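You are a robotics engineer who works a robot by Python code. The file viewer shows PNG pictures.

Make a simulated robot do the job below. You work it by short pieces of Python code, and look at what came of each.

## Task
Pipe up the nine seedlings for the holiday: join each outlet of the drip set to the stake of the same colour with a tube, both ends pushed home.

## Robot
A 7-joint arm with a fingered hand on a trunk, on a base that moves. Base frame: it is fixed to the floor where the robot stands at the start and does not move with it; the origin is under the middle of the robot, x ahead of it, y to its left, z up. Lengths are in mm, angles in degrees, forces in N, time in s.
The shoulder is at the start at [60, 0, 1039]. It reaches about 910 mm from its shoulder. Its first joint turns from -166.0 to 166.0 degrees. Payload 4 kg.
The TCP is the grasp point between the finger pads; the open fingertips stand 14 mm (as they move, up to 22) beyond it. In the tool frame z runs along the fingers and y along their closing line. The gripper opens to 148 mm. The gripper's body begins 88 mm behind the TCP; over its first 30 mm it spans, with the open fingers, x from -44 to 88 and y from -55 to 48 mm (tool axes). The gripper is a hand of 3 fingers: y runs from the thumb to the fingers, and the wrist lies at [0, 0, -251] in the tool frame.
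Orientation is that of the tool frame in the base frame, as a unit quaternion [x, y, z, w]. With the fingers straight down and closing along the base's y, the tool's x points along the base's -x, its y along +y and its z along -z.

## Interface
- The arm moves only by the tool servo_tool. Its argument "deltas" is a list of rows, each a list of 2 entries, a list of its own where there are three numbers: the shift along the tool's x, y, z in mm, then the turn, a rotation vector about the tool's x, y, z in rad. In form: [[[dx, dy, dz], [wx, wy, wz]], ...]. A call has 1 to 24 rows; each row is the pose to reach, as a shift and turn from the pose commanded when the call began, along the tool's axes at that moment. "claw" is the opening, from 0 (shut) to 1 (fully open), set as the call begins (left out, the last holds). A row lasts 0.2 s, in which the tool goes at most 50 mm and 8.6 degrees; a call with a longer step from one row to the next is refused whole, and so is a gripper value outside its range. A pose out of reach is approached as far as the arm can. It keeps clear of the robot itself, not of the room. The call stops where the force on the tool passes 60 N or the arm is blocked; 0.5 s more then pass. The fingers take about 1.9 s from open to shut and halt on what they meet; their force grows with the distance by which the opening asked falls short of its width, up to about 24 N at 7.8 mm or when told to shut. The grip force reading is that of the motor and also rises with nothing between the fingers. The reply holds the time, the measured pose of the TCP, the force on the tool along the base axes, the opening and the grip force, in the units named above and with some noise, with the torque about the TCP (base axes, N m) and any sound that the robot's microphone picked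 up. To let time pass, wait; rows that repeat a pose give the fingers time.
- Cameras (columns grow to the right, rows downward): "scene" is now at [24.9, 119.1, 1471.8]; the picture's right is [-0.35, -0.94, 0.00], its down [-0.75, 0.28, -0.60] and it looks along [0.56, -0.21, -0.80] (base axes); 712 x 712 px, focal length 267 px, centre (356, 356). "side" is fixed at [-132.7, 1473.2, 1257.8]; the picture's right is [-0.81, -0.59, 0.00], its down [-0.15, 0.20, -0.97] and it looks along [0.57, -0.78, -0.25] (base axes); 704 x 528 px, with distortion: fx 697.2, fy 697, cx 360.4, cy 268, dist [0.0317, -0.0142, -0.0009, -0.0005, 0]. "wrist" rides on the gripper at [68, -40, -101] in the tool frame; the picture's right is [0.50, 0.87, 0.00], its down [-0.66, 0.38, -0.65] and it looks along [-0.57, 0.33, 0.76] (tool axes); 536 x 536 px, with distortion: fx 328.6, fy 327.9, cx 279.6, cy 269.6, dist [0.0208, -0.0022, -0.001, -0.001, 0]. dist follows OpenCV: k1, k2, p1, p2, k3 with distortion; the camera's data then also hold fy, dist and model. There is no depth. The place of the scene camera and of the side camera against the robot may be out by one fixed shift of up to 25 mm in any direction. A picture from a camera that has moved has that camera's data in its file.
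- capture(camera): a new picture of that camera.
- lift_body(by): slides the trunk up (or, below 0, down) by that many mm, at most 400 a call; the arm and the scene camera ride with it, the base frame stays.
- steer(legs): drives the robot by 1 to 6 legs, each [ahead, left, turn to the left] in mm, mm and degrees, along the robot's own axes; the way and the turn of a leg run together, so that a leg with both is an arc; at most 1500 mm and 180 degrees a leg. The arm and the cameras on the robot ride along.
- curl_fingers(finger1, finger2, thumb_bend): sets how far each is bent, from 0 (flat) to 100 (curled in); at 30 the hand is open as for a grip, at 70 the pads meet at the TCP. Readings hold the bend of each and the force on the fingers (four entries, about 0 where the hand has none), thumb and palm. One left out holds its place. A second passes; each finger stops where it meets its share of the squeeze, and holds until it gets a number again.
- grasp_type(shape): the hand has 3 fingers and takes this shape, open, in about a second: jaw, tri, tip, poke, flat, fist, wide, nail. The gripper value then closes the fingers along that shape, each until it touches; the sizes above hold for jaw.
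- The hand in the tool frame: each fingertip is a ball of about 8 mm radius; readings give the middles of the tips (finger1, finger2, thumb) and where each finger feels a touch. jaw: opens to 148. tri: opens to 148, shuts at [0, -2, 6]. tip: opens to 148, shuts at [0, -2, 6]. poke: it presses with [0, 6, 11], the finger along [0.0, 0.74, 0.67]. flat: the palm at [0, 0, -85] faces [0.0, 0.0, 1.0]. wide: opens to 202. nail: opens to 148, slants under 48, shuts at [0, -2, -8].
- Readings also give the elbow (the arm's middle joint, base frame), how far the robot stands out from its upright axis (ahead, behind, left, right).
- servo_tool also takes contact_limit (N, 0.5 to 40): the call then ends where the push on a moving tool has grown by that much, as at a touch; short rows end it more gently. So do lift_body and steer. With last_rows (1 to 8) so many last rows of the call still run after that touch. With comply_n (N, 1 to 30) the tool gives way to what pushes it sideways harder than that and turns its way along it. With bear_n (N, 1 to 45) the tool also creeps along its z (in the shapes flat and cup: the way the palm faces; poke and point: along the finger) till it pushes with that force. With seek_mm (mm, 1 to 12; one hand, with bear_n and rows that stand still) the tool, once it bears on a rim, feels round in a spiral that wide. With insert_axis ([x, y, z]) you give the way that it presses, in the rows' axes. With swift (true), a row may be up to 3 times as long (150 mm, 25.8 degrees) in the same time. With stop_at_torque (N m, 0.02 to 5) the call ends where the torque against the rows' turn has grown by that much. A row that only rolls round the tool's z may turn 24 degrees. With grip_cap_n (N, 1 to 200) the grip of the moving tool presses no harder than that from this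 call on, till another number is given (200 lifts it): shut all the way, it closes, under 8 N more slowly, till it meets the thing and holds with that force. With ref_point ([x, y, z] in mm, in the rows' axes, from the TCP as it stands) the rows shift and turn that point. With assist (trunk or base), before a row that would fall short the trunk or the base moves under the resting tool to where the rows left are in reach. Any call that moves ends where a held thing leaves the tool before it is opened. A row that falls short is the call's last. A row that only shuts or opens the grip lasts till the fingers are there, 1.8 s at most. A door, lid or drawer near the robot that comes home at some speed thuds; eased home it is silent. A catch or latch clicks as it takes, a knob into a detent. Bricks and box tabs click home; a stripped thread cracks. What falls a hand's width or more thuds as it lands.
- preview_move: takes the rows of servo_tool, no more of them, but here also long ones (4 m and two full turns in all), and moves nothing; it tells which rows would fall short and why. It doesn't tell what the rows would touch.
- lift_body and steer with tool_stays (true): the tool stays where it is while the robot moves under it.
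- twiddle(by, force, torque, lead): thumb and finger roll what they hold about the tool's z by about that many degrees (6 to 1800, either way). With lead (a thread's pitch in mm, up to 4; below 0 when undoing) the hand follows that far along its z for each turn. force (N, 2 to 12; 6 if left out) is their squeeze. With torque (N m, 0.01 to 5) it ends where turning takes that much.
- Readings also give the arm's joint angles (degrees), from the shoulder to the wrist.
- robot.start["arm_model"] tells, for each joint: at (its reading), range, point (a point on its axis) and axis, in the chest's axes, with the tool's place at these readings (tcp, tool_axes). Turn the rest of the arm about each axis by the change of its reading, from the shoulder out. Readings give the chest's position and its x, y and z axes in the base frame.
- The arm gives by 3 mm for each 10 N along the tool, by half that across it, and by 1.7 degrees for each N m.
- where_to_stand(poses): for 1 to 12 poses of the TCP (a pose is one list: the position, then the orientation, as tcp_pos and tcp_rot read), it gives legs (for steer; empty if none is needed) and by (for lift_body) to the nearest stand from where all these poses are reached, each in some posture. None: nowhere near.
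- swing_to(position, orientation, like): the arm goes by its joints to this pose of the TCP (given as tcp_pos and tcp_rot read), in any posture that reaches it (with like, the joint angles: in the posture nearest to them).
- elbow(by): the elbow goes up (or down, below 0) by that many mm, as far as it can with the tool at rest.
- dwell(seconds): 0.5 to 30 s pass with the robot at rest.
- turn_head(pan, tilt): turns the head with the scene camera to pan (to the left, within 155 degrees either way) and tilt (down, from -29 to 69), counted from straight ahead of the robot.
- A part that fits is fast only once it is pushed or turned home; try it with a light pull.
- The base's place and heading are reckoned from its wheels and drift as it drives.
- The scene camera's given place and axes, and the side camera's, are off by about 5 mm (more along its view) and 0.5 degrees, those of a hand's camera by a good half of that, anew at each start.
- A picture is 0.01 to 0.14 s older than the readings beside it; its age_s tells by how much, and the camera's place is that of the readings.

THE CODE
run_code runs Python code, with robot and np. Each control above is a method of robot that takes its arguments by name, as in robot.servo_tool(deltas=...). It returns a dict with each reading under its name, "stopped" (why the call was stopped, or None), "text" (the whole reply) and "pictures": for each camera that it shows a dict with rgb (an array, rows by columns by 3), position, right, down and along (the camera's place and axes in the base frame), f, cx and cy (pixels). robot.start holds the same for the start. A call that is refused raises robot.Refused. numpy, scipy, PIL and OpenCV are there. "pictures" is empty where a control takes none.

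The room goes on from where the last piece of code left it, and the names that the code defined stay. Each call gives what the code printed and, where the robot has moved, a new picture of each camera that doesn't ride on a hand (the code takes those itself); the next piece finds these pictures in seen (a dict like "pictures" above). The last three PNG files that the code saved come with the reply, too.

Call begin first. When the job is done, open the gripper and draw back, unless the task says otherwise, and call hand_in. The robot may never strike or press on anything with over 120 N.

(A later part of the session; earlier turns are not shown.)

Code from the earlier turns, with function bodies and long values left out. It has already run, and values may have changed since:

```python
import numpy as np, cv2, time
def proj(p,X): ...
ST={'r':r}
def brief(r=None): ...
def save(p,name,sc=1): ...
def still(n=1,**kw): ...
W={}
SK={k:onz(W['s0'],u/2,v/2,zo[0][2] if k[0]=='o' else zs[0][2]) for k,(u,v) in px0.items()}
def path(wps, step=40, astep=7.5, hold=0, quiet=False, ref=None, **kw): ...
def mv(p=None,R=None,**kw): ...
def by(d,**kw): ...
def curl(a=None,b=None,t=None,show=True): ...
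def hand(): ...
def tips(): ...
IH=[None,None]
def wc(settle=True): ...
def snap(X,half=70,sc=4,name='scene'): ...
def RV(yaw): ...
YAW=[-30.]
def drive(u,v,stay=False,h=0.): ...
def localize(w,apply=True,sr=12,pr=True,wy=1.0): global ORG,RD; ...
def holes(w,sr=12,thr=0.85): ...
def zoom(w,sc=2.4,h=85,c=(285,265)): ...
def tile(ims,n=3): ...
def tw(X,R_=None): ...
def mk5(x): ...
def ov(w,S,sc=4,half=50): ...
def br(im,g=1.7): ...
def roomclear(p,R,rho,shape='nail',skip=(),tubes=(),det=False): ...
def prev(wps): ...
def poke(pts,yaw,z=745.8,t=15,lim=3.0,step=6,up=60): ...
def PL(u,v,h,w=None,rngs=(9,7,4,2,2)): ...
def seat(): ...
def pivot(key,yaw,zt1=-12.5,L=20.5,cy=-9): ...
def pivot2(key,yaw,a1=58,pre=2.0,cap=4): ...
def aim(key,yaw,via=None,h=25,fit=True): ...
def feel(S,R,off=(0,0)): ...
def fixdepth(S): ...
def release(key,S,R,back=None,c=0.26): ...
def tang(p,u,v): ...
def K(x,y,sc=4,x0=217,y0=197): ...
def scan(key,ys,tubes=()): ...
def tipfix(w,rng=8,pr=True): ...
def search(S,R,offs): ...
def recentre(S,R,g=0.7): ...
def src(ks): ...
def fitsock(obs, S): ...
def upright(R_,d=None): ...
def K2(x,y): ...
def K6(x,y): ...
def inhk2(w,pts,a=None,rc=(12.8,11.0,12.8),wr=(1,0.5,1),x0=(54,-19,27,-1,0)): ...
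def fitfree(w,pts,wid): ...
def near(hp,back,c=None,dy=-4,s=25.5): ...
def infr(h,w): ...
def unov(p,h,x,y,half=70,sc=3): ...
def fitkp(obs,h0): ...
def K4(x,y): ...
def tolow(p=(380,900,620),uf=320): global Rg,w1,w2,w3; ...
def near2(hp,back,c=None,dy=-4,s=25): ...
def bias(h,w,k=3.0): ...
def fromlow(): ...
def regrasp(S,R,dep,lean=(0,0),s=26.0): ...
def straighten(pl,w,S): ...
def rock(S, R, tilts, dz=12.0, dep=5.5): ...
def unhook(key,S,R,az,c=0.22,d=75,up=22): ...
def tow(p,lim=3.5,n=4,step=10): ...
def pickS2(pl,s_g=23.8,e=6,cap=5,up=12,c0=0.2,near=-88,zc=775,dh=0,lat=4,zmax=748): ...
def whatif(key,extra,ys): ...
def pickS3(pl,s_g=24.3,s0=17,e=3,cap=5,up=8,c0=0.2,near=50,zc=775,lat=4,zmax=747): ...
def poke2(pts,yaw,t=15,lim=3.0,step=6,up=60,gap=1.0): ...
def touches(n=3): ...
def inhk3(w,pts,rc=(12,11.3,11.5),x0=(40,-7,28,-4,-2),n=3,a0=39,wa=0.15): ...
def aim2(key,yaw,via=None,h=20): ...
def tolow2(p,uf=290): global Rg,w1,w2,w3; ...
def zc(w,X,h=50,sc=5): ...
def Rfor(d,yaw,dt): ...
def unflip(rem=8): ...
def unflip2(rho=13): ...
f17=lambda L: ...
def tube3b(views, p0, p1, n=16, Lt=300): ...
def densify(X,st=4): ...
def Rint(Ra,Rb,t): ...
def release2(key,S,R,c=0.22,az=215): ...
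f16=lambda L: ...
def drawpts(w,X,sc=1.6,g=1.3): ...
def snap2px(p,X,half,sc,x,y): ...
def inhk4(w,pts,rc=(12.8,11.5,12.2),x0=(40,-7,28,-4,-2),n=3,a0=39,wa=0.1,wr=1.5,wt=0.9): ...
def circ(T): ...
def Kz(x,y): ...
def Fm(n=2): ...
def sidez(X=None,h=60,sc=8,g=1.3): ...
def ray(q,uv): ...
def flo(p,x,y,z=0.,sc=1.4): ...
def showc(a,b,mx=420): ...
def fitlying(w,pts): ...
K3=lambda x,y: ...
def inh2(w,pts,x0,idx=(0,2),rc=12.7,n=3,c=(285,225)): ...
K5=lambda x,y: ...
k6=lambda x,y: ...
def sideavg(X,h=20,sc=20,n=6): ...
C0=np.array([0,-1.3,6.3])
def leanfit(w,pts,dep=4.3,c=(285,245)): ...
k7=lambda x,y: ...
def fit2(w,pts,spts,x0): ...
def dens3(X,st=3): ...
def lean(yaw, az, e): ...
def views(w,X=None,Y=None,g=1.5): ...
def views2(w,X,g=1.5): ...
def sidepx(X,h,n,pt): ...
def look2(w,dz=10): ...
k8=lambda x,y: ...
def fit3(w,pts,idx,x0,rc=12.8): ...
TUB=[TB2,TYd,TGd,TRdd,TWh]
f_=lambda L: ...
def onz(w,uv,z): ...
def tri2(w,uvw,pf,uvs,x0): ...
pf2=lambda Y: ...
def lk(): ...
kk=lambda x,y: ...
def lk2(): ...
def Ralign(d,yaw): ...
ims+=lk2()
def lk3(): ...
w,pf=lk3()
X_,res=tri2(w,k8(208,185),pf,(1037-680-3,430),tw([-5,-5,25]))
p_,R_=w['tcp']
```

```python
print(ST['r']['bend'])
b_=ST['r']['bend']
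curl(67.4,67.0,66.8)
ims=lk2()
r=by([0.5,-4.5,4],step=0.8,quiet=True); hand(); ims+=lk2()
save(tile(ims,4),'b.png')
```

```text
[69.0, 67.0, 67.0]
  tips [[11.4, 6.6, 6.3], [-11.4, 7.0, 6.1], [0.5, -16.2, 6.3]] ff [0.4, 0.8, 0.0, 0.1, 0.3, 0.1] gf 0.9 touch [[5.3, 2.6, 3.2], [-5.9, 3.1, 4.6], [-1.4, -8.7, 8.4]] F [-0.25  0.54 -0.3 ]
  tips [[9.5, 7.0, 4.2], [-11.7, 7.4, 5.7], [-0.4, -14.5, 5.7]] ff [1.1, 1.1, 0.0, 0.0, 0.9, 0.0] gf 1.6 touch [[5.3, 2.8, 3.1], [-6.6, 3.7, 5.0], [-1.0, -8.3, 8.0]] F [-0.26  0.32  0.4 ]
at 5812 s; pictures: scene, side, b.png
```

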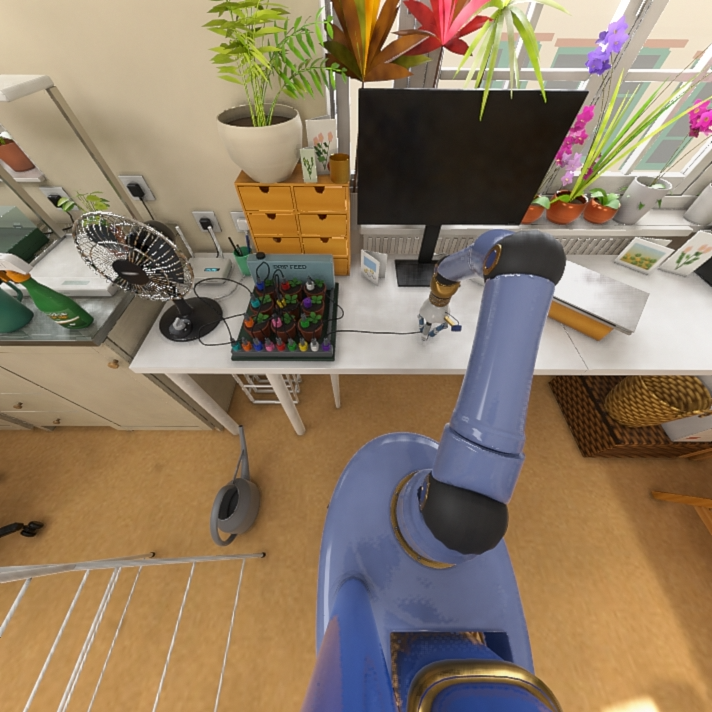

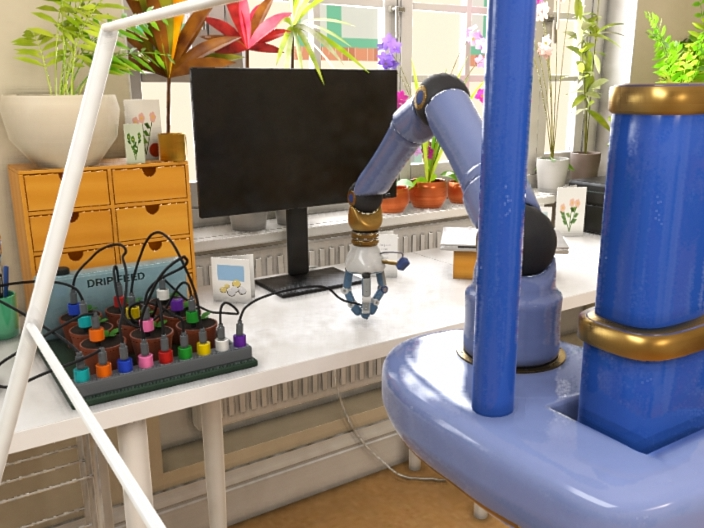

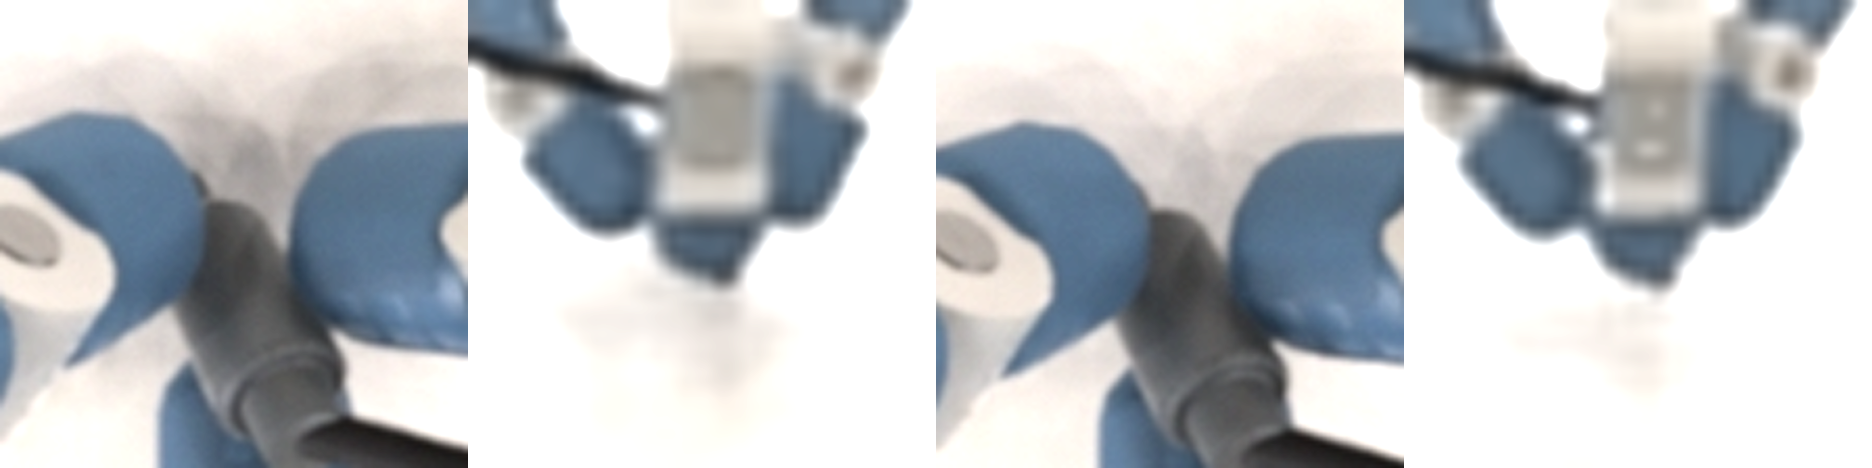

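```python
still(5,claw=0,grip_cap_n=4)
r=mv([555,570,775],RV(0),step=6,quiet=True)
r=mv([548,618,775],RV(0),step=6); hand()
w=wc(); im,pf=sideavg(tw(C0)+[0,60,40],h=72,sc=4,n=2)
ims=[cv2.resize(br(w['rgb'],1.3),(576,576)),br(im,1.2)]; save(tile(ims,2),'b.png')
w,pf=lk3()
```

```text
t 5817.4 pos [546.84 618.41 773.74] F [ 0.27  0.13 -0.5 ] w 13.9 gf 2.9 q [9, 45, 13, 93, -14, 44, -81] stop None 
  tips [[9.5, 7.0, 4.2], [-11.0, 6.9, 6.7], [-0.4, -14.5, 5.7]] ff [1.7, 1.9, 0.0, 0.1, 1.5, 0.0] gf 2.9 touch [[4.9, 2.9, 3.8], [-6.0, 2.6, 4.6], [-0.9, -8.5, 6.8]] F [ 0.27  0.13 -0.5 ]
at 5818 s; pictures: scene, side, b.png, a.png
```

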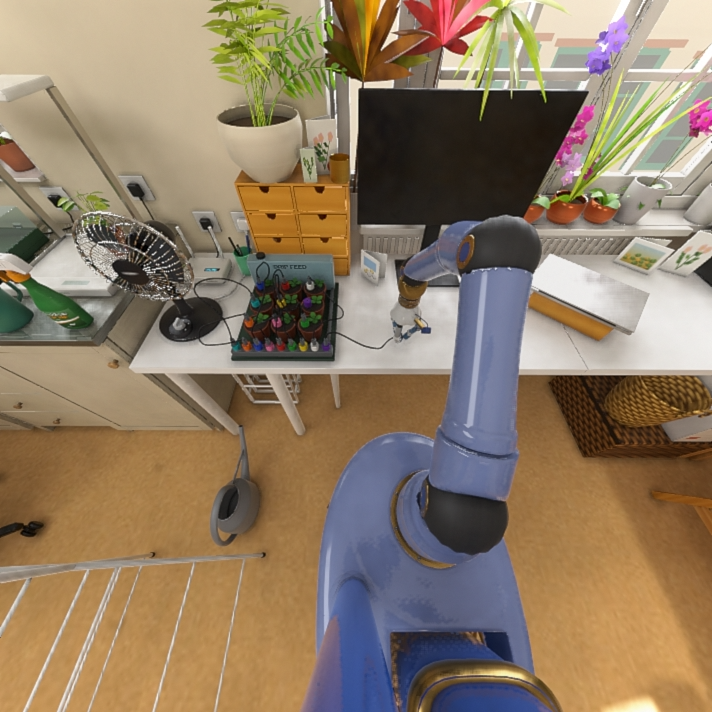

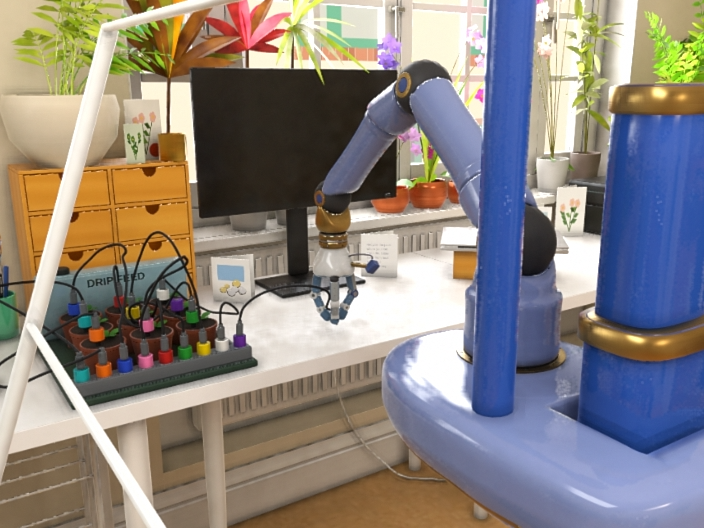

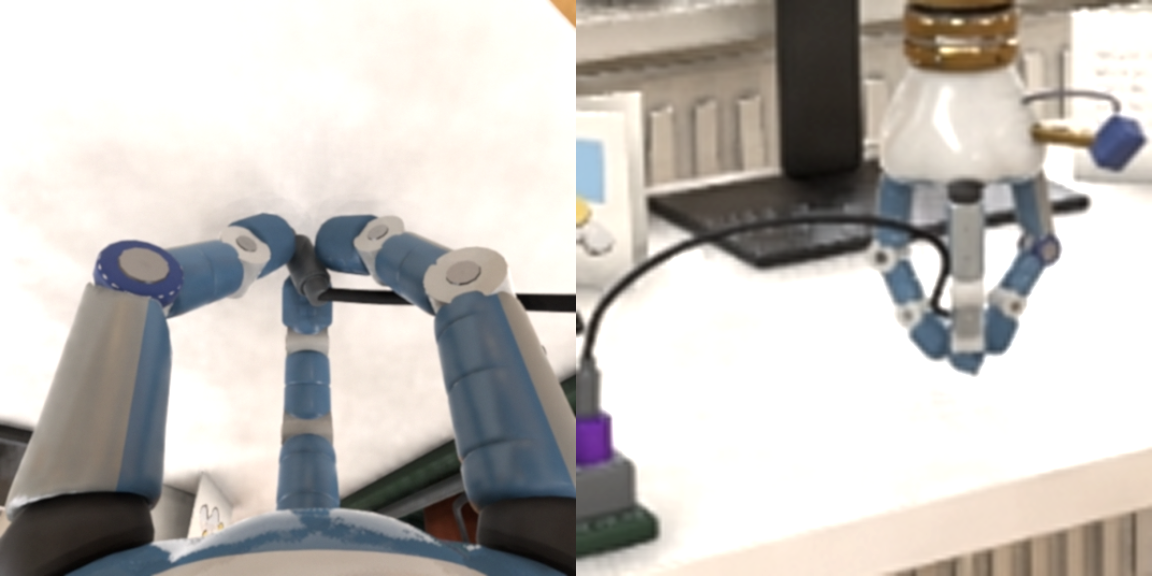

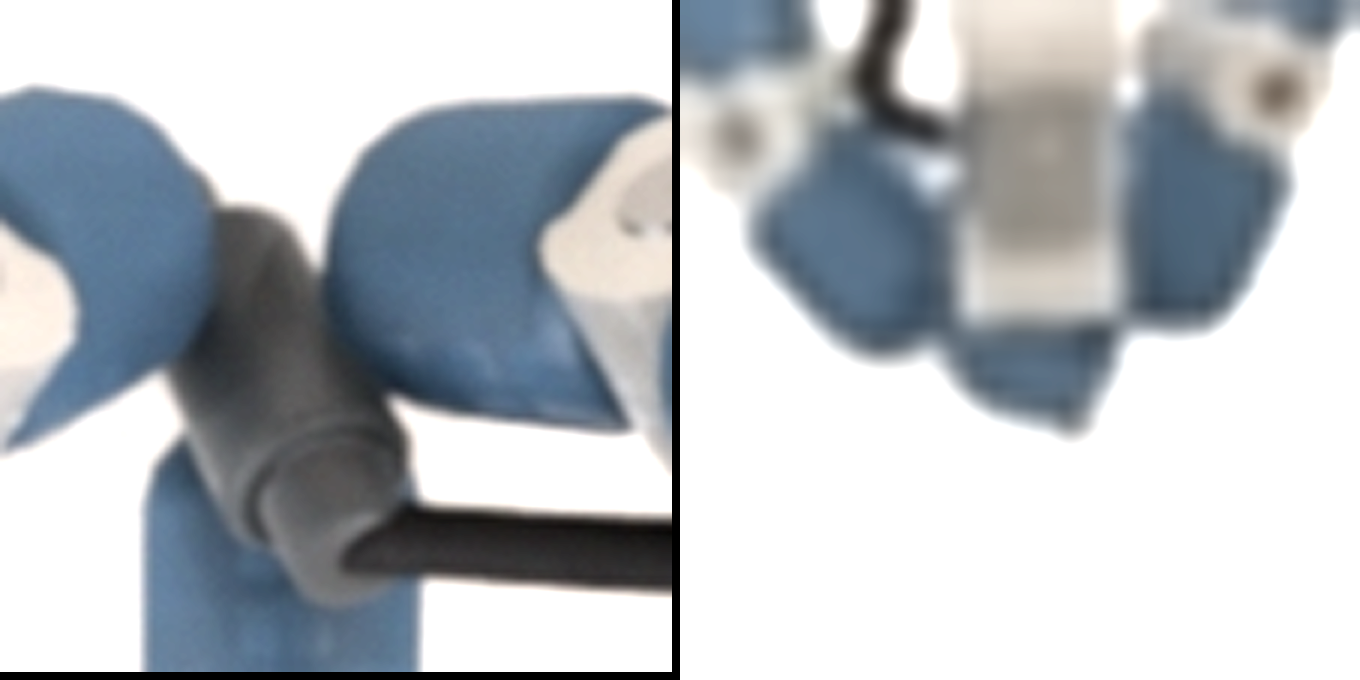

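```python
mv([548,618,768],RV(0),step=2,quiet=True)
curl(67.6,67.6,66.3); ims=lk2()
curl(68.0,68.0,64.8); ims+=lk2(); save(tile(ims,4),'b.png'); brief()
```

```text
tips [[11.8, 7.0, 4.7], [-12.5, 8.9, 5.8], [0.0, -16.3, 6.5]] ff [0.1, 0.3, 0.1, 0.0, 0.2, 0.0] gf 0.3 touch None F [ 0.26 -0.32  0.2 ]
  tips [[9.3, 6.4, 6.0], [-10.9, 4.8, 6.3], [0.2, -20.6, 6.4]] ff [0.0, 0.2, 0.1, 0.1, 0.1, 0.1] gf 0.3 touch None F [ 0.12 -0.72 -0.1 ]
t 5823.5 pos [546.02 618.02 768.34] F [-0.82 -0.6  -0.3 ] w 13.0 gf 0.2 q [9, 46, 13, 93, -14, 42, -81] stop None
at 5824 s; pictures: scene, side, b.png
```

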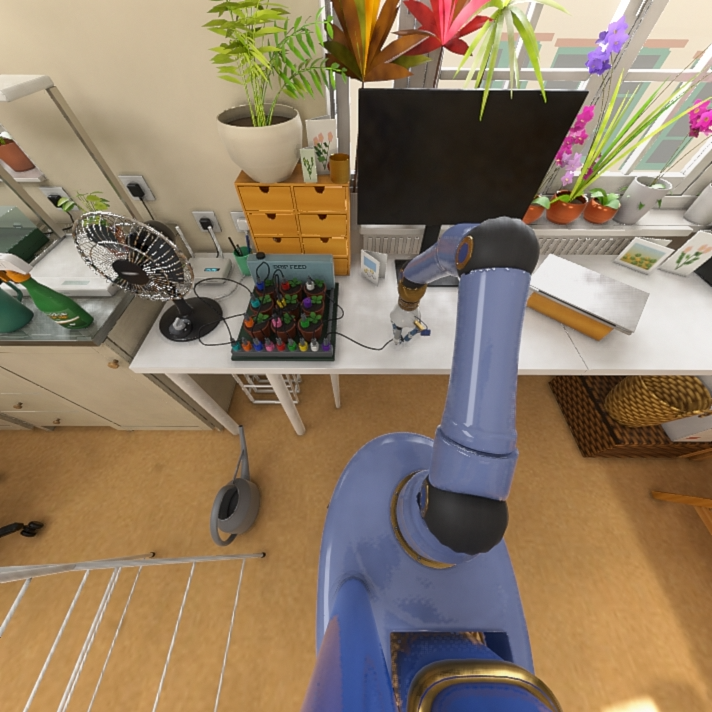

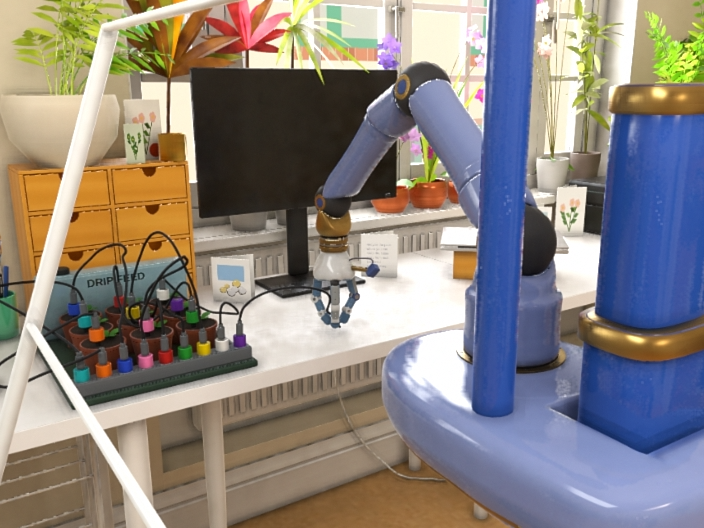

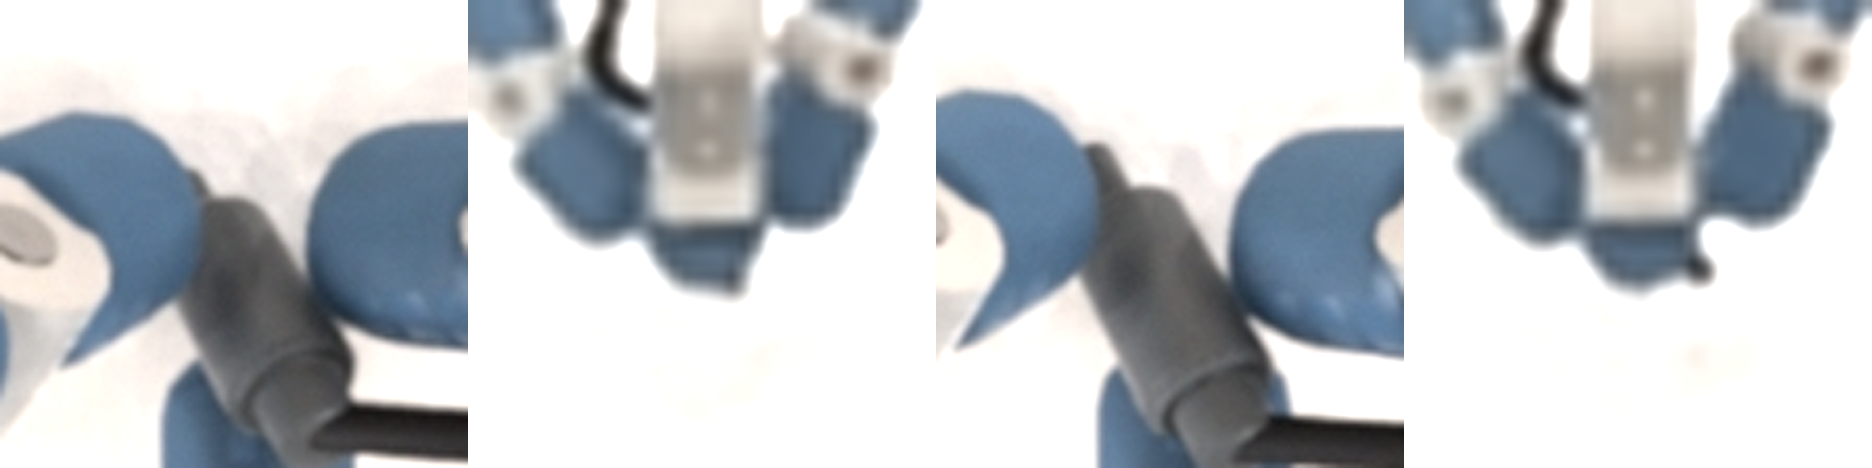

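```python
curl(None,None,66.5); curl(None,None,68.0); ims=lk2()
still(6,claw=0,grip_cap_n=8); hand(); still(8,claw=0,grip_cap_n=14); hand(); ims+=lk2(); save(tile(ims,4),'b.png'); w,pf=lk3()
```

```text
tips [[11.0, 6.5, 7.1], [-10.1, 6.3, 6.0], [0.2, -14.1, 5.7]] ff [0.7, 1.3, 0.0, 0.0, 1.2, 0.0] gf 1.2 touch [[5.0, 2.3, 5.2], [-5.1, 1.5, 4.8], [0.1, -10.1, 7.3]] F [-0.85 -0.07 -0.2 ]
  tips [[10.8, 5.2, 5.7], [-10.1, 6.3, 6.0], [-0.2, -14.0, 7.2]] ff [0.9, 1.1, 0.0, 0.1, 1.3, 0.1] gf 2.1 touch [[5.3, 2.0, 5.2], [-5.2, 3.1, 4.6], [1.2, -8.5, 7.7]] F [-0.06 -0.58  0.2 ]
  tips [[9.5, 5.8, 5.5], [-9.4, 6.0, 5.8], [-0.6, -11.6, 6.1]] ff [4.9, 5.1, 0.0, 0.1, 5.7, 0.0] gf 5.1 touch [[5.1, 2.5, 5.0], [-5.8, 2.8, 5.1], [0.3, -8.1, 7.0]] F [ 0.64  0.52 -0.2 ]
  tips [[9.9, 6.0, 5.7], [-9.4, 6.0, 5.8], [-0.6, -11.6, 6.1]] ff [8.6, 8.5, 0.1, 0.0, 9.1, 0.1] gf 9.5 touch [[4.4, 3.1, 5.3], [-5.7, 3.0, 5.8], [0.2, -8.3, 7.1]] F [0.25 1.11 0.2 ]
at 5830 s; pictures: scene, side, b.png, a.png
```

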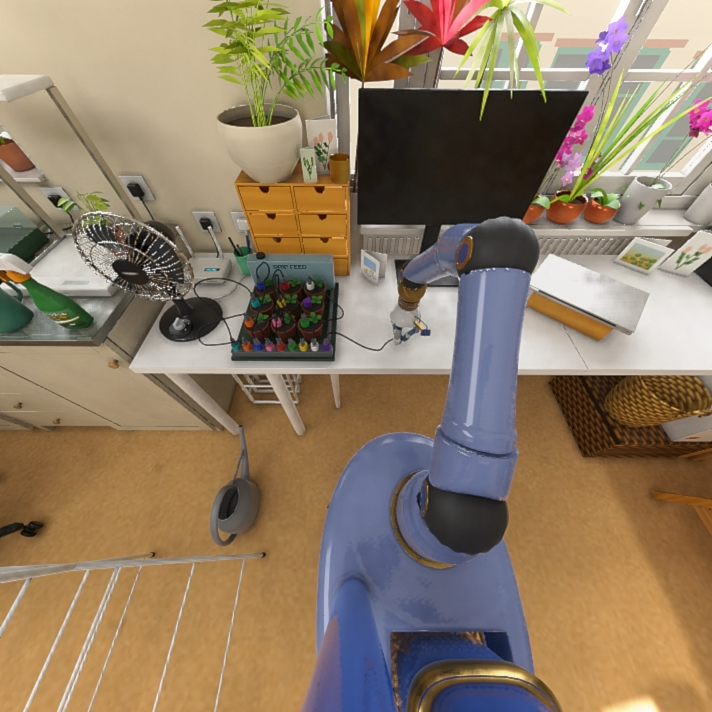

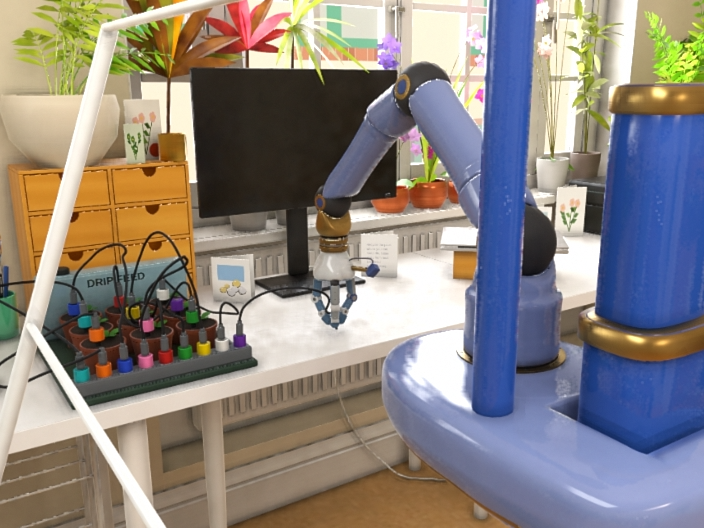

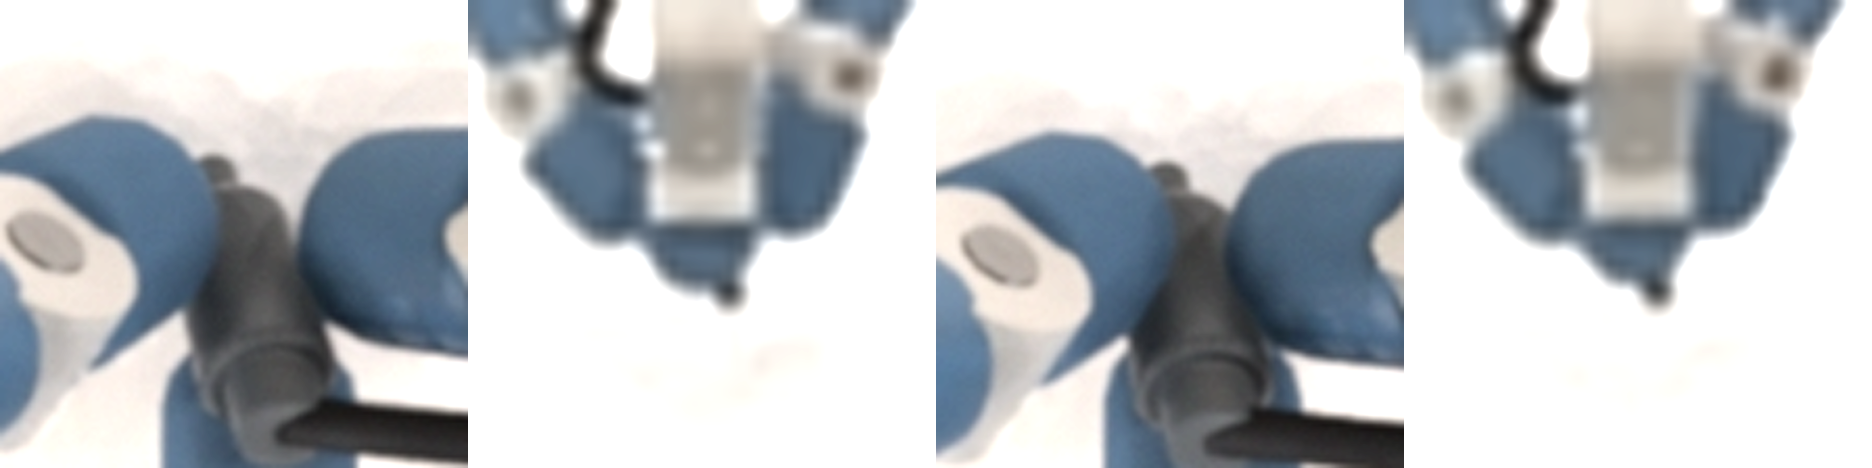

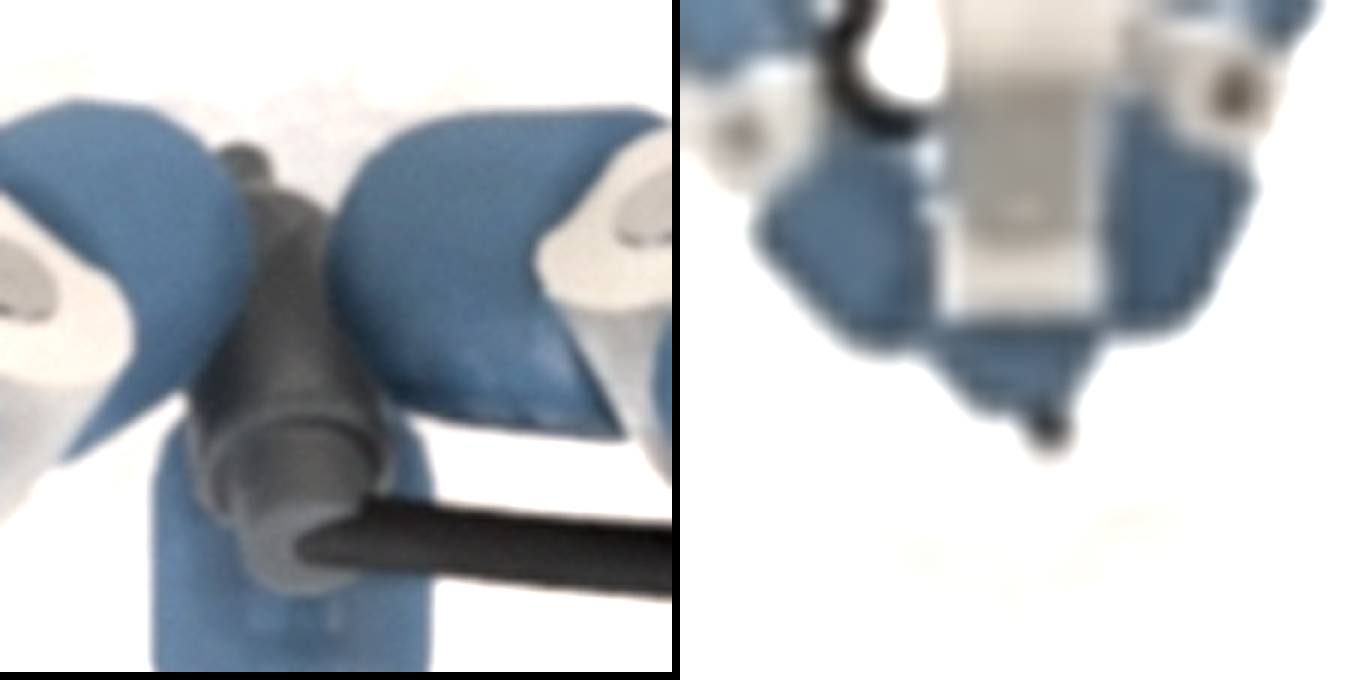

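```python
X_,res=tri2(w,k8(240,168),pf,(1048-680-3,436),tw([-2,-5,27]))
p_,R_=w['tcp']; print('tip tool',R_.T@(X_-p_),X_,res)
t_,d_=fit3(w,[(0,k8(240,168)),(38.6,k8(303,548))],(0,1,2),(-2,-5,27,-0.1,-0.2),rc=11.3)
IH[0]=t_.copy(); IH[1]=d_.copy()
S=SK['s_purple']; print(S,{k:SK[k].round(0) for k in ('s_green','s_yellow','s_white','s_red','s_pink')})
import inspect
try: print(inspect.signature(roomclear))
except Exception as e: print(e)
for y in range(0,181,15):
    R=Ralign(IH[1],y); 
    print(y,roomclear(S-[0,0,11]-R@IH[0],R,(12,12,12),'tri',skip=('s_purple',),tubes=TUB),roomclear(S-[0,0,11]-R@IH[0],R,25,'tri',skip=('s_purple',),tubes=TUB))
```

```text
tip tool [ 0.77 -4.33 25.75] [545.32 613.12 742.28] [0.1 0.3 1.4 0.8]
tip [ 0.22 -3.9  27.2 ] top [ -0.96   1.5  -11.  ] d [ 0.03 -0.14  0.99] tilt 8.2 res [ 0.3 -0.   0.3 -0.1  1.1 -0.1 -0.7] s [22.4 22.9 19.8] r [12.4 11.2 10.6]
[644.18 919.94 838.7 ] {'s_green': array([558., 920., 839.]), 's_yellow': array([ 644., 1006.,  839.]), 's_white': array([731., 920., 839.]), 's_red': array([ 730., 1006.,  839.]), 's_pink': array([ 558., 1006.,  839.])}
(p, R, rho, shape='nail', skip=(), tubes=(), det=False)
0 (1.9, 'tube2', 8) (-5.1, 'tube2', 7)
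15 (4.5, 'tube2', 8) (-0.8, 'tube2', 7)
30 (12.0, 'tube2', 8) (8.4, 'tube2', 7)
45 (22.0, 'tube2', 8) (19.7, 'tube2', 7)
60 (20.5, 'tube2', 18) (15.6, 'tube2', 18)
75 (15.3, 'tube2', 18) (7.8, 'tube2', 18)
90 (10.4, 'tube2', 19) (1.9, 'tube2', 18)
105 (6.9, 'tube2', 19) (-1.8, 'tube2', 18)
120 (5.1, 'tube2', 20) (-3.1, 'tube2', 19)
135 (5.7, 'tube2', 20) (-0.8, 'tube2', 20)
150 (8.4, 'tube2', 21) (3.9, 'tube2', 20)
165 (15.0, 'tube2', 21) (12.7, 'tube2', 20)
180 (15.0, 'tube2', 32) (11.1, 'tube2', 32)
at 5830 s; pictures: none, as the robot has not moved
```

```python
RS=Ralign(IH[1],68)
prev([((560,660,860),RV(10)),((590,760,960),RV(40)),((635,870,960),RV(65)),(S+[0,0,30]-RS@IH[0],RS),(S-[0,0,18]-RS@IH[0],RS)])
still(1,claw=0,grip_cap_n=12)
r=path([((560,660,860),RV(10))],step=10,astep=4,contact_limit=3)
ims=[]
if not r['stopped']:
    r=path([((595,760,950),RV(40))],step=10,astep=4,contact_limit=3)
hand(); w=wc(); im,pf=sideavg(np.array([560,840,900.]),h=90,sc=4,n=2)
save(tile([cv2.resize(br(w['rgb'],1.3),(720,720)),br(im,1.2)],2),'a.png'); save(br(snap(np.array([560,840,880.]),75,5,'scene'),1.4),'b.png')
```

```text
would fall short: row 3, 4, 5 (row 3: the arm is stretched; short by 9.0 mm and 2.0 degrees; no clear posture reaches the last pose from here; it does with the base 100.0 mm ahead and 0.0 to the left; it does with the tool turned by [-22.0, -20.0, -1.0] degrees about the base axes; with assist the robot looks for a place from which the rows are in reach)
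fingertips at the last pose, as now bent (base frame): [[933.0, 557.0, 843.0], [947.0, 570.0, 843.0], [952.0, 551.0, 840.0]]
t 5835.4 pos [561.95 662.34 859.84] F [ 0.4   0.08 -0.2 ] w 7.0 gf 8.7 q [7, 39, 18, 87, -14, 56, -86] stop None 
t 5841.3 pos [595.02 759.94 950.34] F [ 0.33  0.48 -0.3 ] w 7.0 gf 8.6 q [-1, 44, 26, 64, -18, 76, -106] stop None 
  tips [[10.4, 5.6, 6.5], [-9.2, 6.2, 5.2], [-0.6, -11.6, 6.1]] ff [7.7, 8.1, 0.1, 0.1, 8.4, 0.1] gf 8.6 touch [[5.2, 3.0, 5.5], [-5.0, 3.1, 5.4], [0.5, -8.6, 7.2]] F [ 0.33  0.48 -0.3 ]
at 5842 s; pictures: scene, side, a.png, b.png
```

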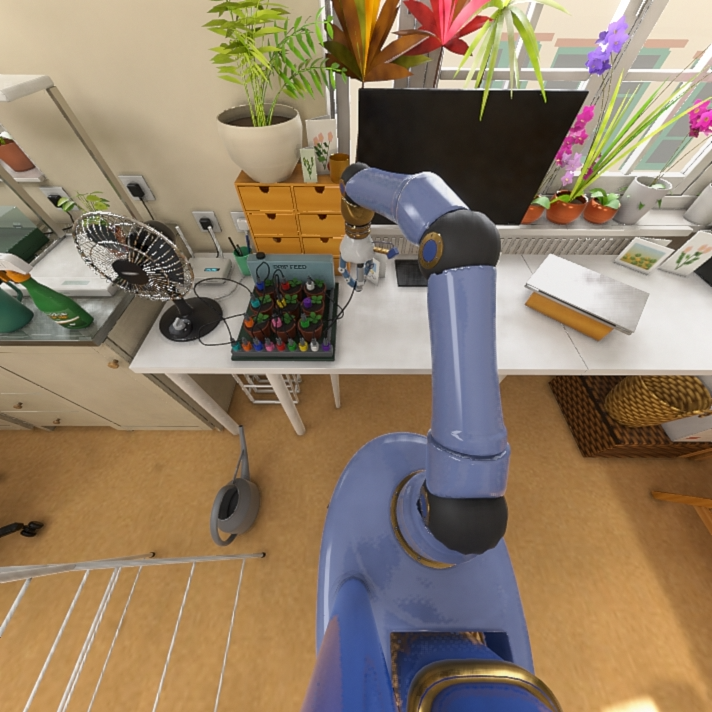

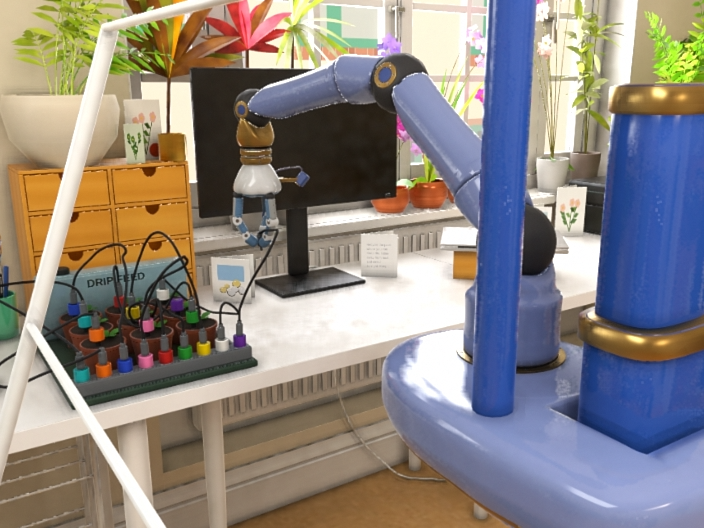

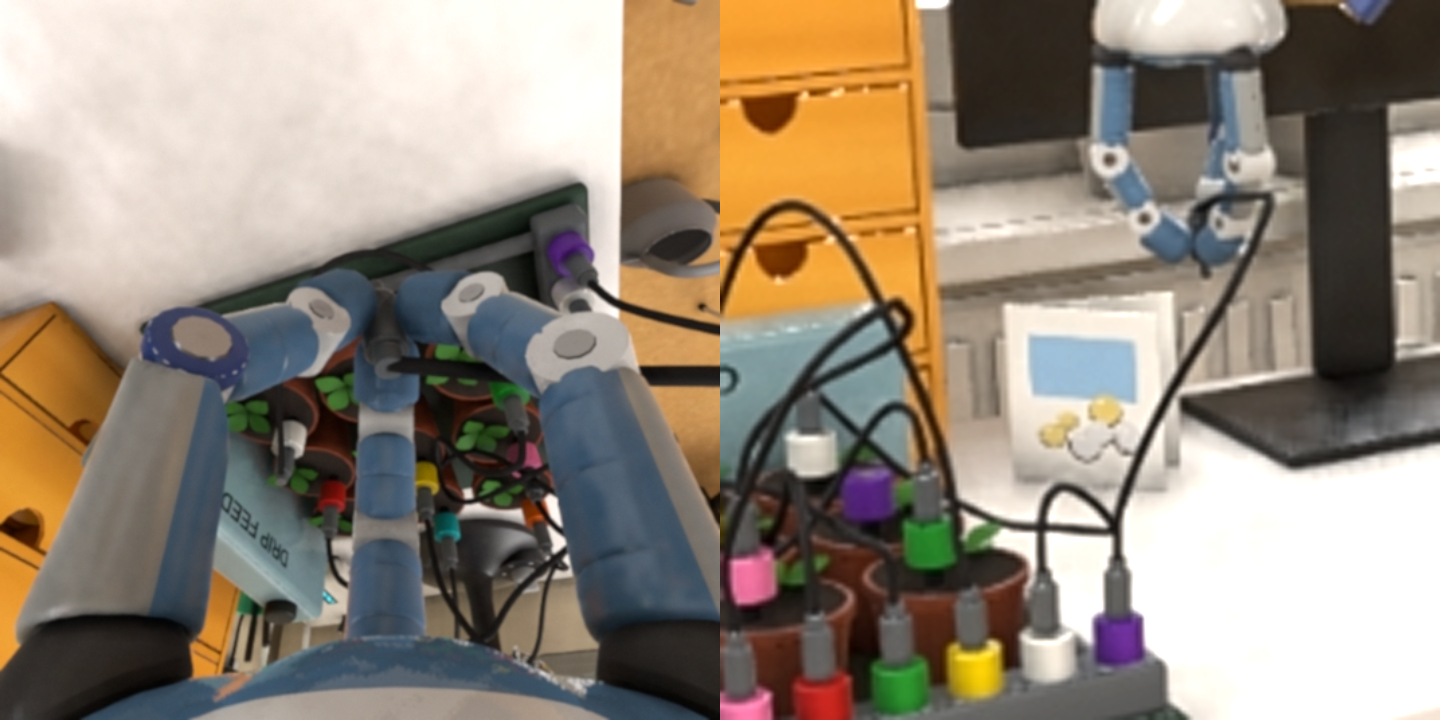

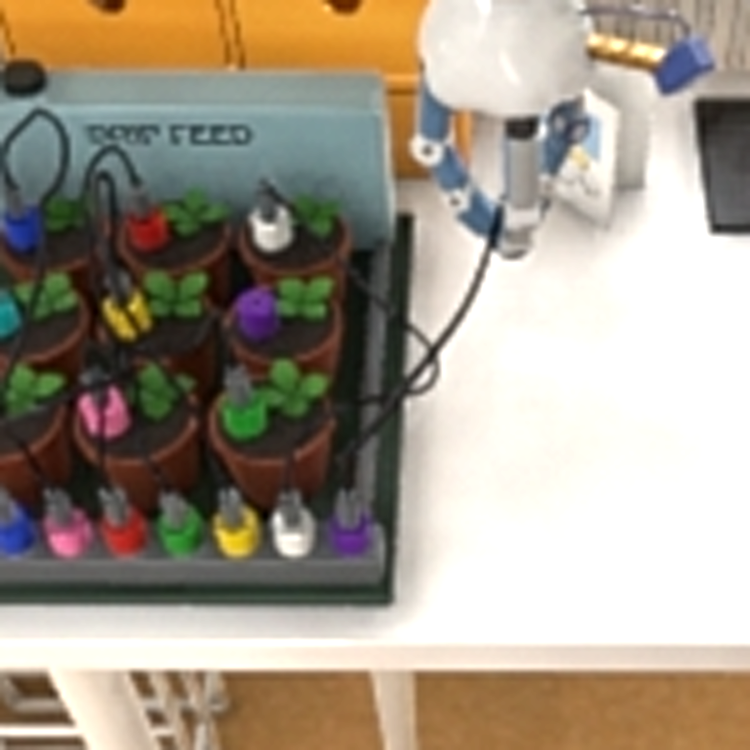

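```python
drive(95,690,stay=True); brief(); hand()
prev([((635,870,960),RV(65)),(S+[0,0,30]-RS@IH[0],RS),(S-[0,0,18]-RS@IH[0],RS)])
```

```text
base (array([ 95.11, 691.11]), -0.7387734251896099) None
t 5845.4 pos [594.86 759.09 949.84] F [-0.46 -0.66 -0.3 ] w 7.0 gf 8.5 q [13, 22, 28, 100, -12, 61, -111] stop None 
  tips [[10.4, 5.6, 6.5], [-9.2, 6.2, 5.2], [-0.6, -11.6, 6.1]] ff [7.7, 8.1, 0.0, 0.0, 8.3, 0.0] gf 8.5 touch [[5.1, 2.3, 4.4], [-4.9, 2.5, 5.0], [0.2, -8.4, 7.0]] F [-0.46 -0.66 -0.3 ]
every row is in reach
fingertips at the last pose, as now bent (base frame): [[931.0, 557.0, 844.0], [945.0, 570.0, 845.0], [950.0, 551.0, 841.0]]
at 5845 s; pictures: scene, side
```

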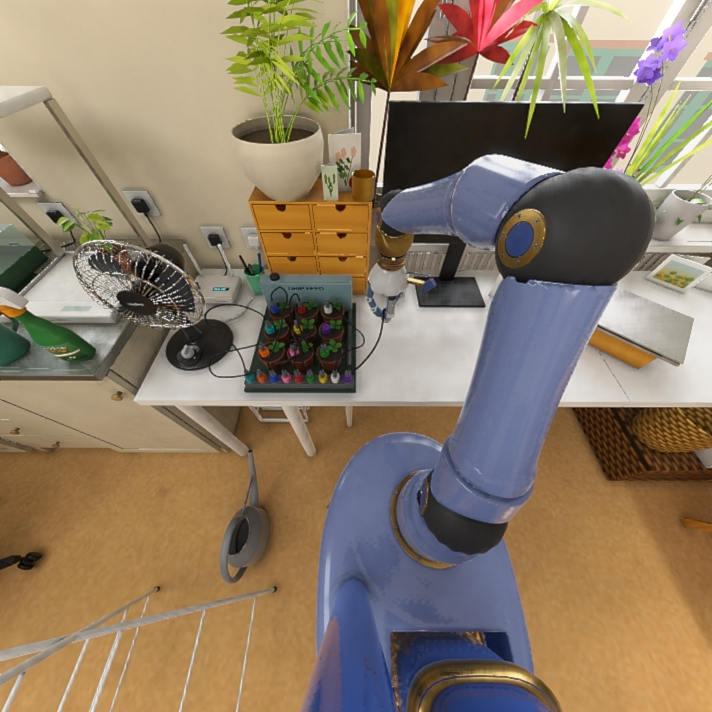

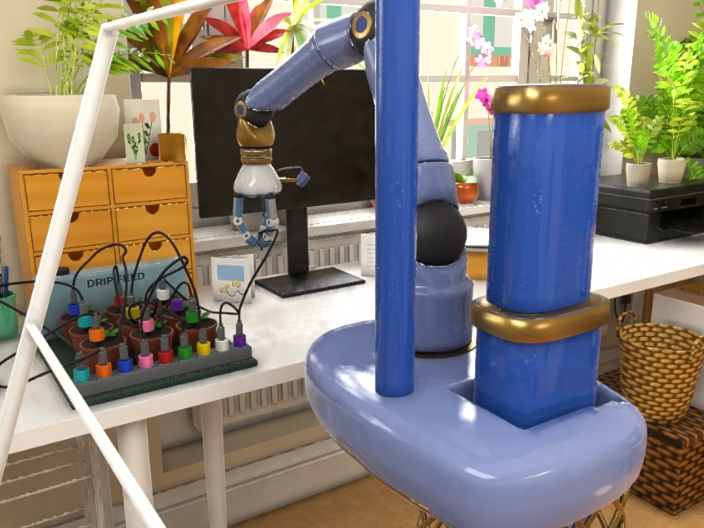

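```python
RS=Ralign(IH[1],65); YAW[0]=65
r=path([((640,860,935),Ralign(IH[1],58)),(S+[0,0,50],RS)],ref=IH[0],step=8,astep=4,contact_limit=2.5)
hand(); w=wc(); o=holes(w,sr=20); print(o, proj(w,S))
im,pf=sideavg(S+[0,0,50],h=60,sc=6,n=2)
save(tile([cv2.resize(drawpts(w,[S,S],1.6),(720,720)),br(im,1.2)],2),'a.png')
```

```text
t 5853.9 pos [642.9  918.66 916.54] F [-0.6  -0.61  0.4 ] w 7.0 gf 8.7 q [-3, 44, 33, 72, -16, 73, -121] stop None 
  tips [[10.4, 5.6, 6.5], [-9.2, 6.2, 5.2], [-0.6, -11.6, 6.1]] ff [7.7, 7.9, 0.1, 0.0, 8.2, 0.0] gf 8.7 touch [[5.3, 2.3, 5.5], [-3.9, 2.8, 5.3], [0.2, -7.9, 7.2]] F [-0.6  -0.61  0.4 ]
[('s_purple', array([267.21, 157.28]), 0.9725678797044173)] [268.99 157.27]
at 5854 s; pictures: scene, side, a.png
```

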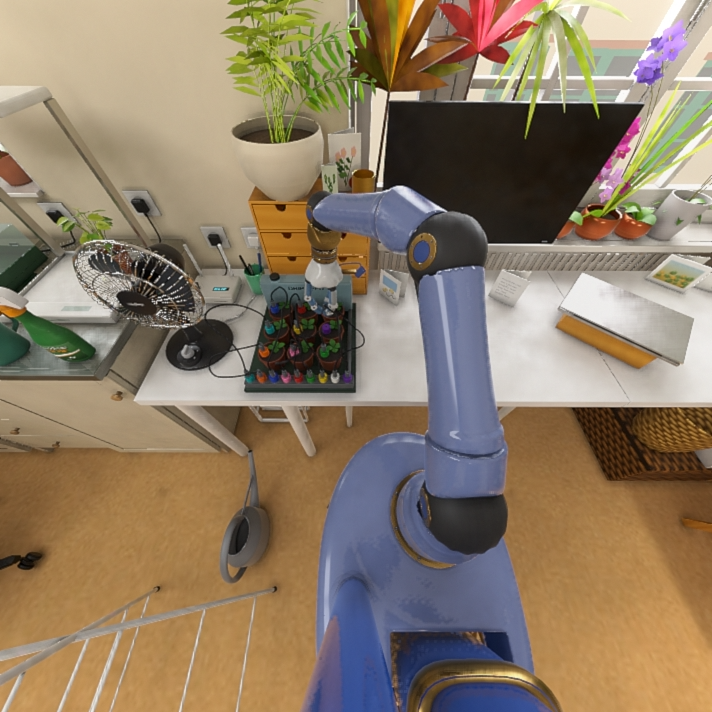

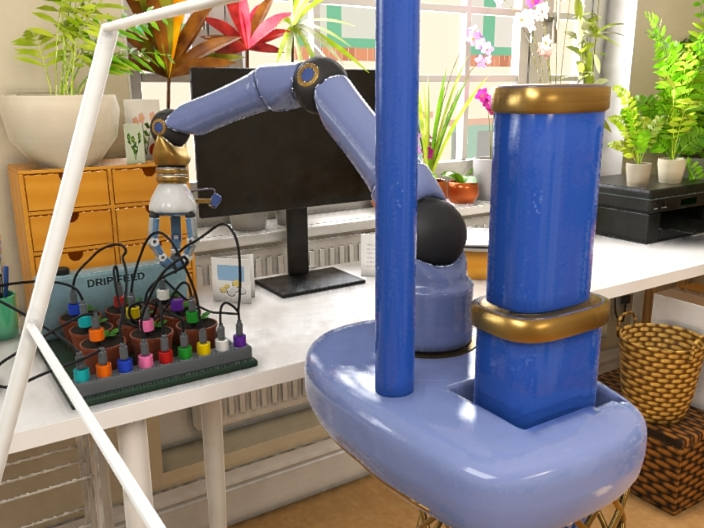

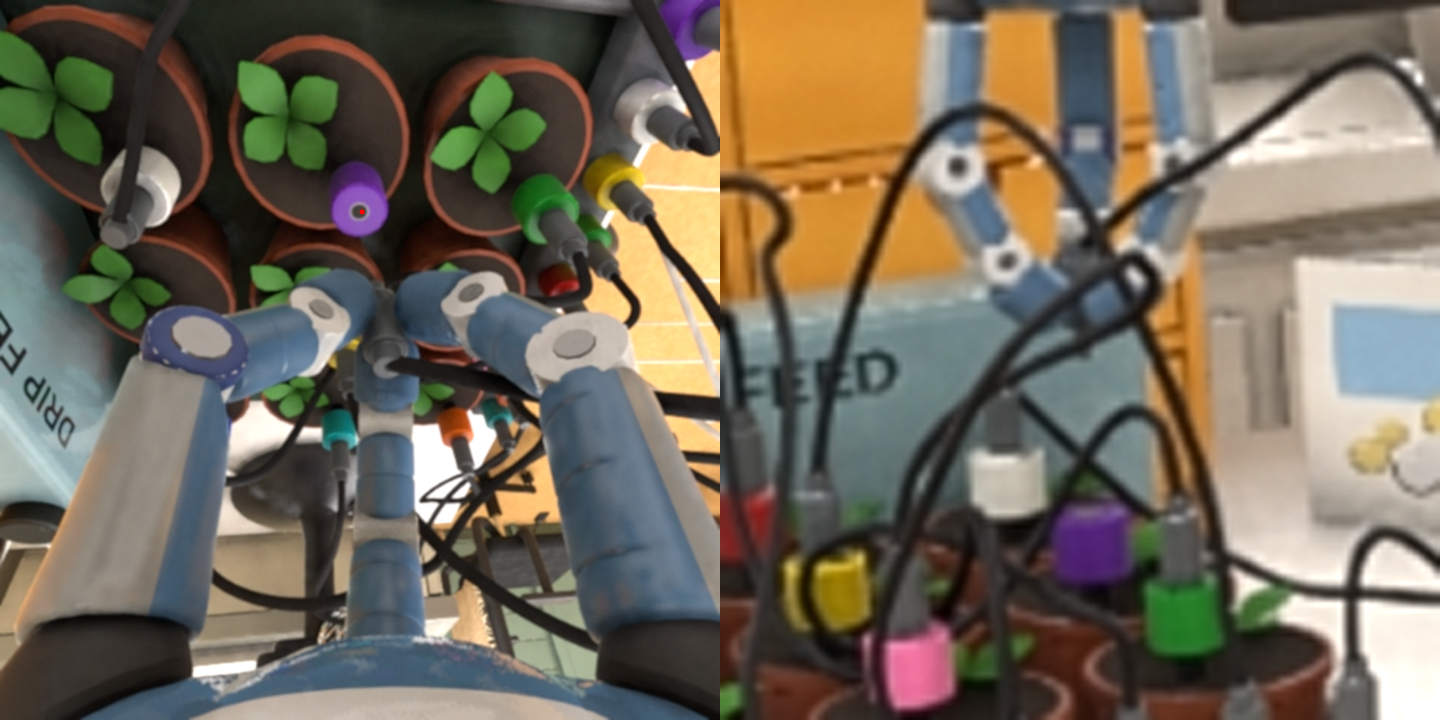

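```python
localize(w)
mv(S+[0,0,22],RS,ref=IH[0],step=5,contact_limit=2.5,quiet=True); w=wc(); localize(w)
mv(S+[0,0,14],RS,ref=IH[0],step=4,contact_limit=2.5,quiet=True); w=wc(); localize(w,apply=False); ims=[br(ov(w,S),1.6)]
mv(S+[0,0,4],RS,ref=IH[0],step=3,contact_limit=2.0,quiet=True); w=wc(); hand(); print('tip',tw(IH[0])-S)
im,pf=sideavg(S+[0,0,8],h=16,sc=21,n=6); W['pf']=pf
for Y in (S,tw(IH[0])): cv2.circle(im,tuple(pf(Y).astype(int)),3,(255,255,0),-1)
save(tile([br(zoom(w,6,56,(290,230)),1.7),br(im,1.4),cv2.resize(ims[0],(500,500))],3),'a.png')
```

```text
loc n 1 shift [ 0.98  0.05 -0.    0.  ] res 0.0
loc n 1 shift [ 0.24 -0.84 -0.   -0.  ] res 0.0
no holes
  tips [[10.4, 5.6, 6.5], [-9.2, 6.2, 5.2], [-0.6, -11.6, 6.1]] ff [7.6, 7.9, 0.0, 0.1, 8.2, 0.0] gf 8.8 touch [[4.7, 3.3, 4.7], [-4.2, 2.4, 4.9], [-0.1, -8.3, 7.0]] F [-0.59 -0.16 -0.5 ]
tip [0.74 0.72 4.97]
at 5859 s; pictures: scene, side
```

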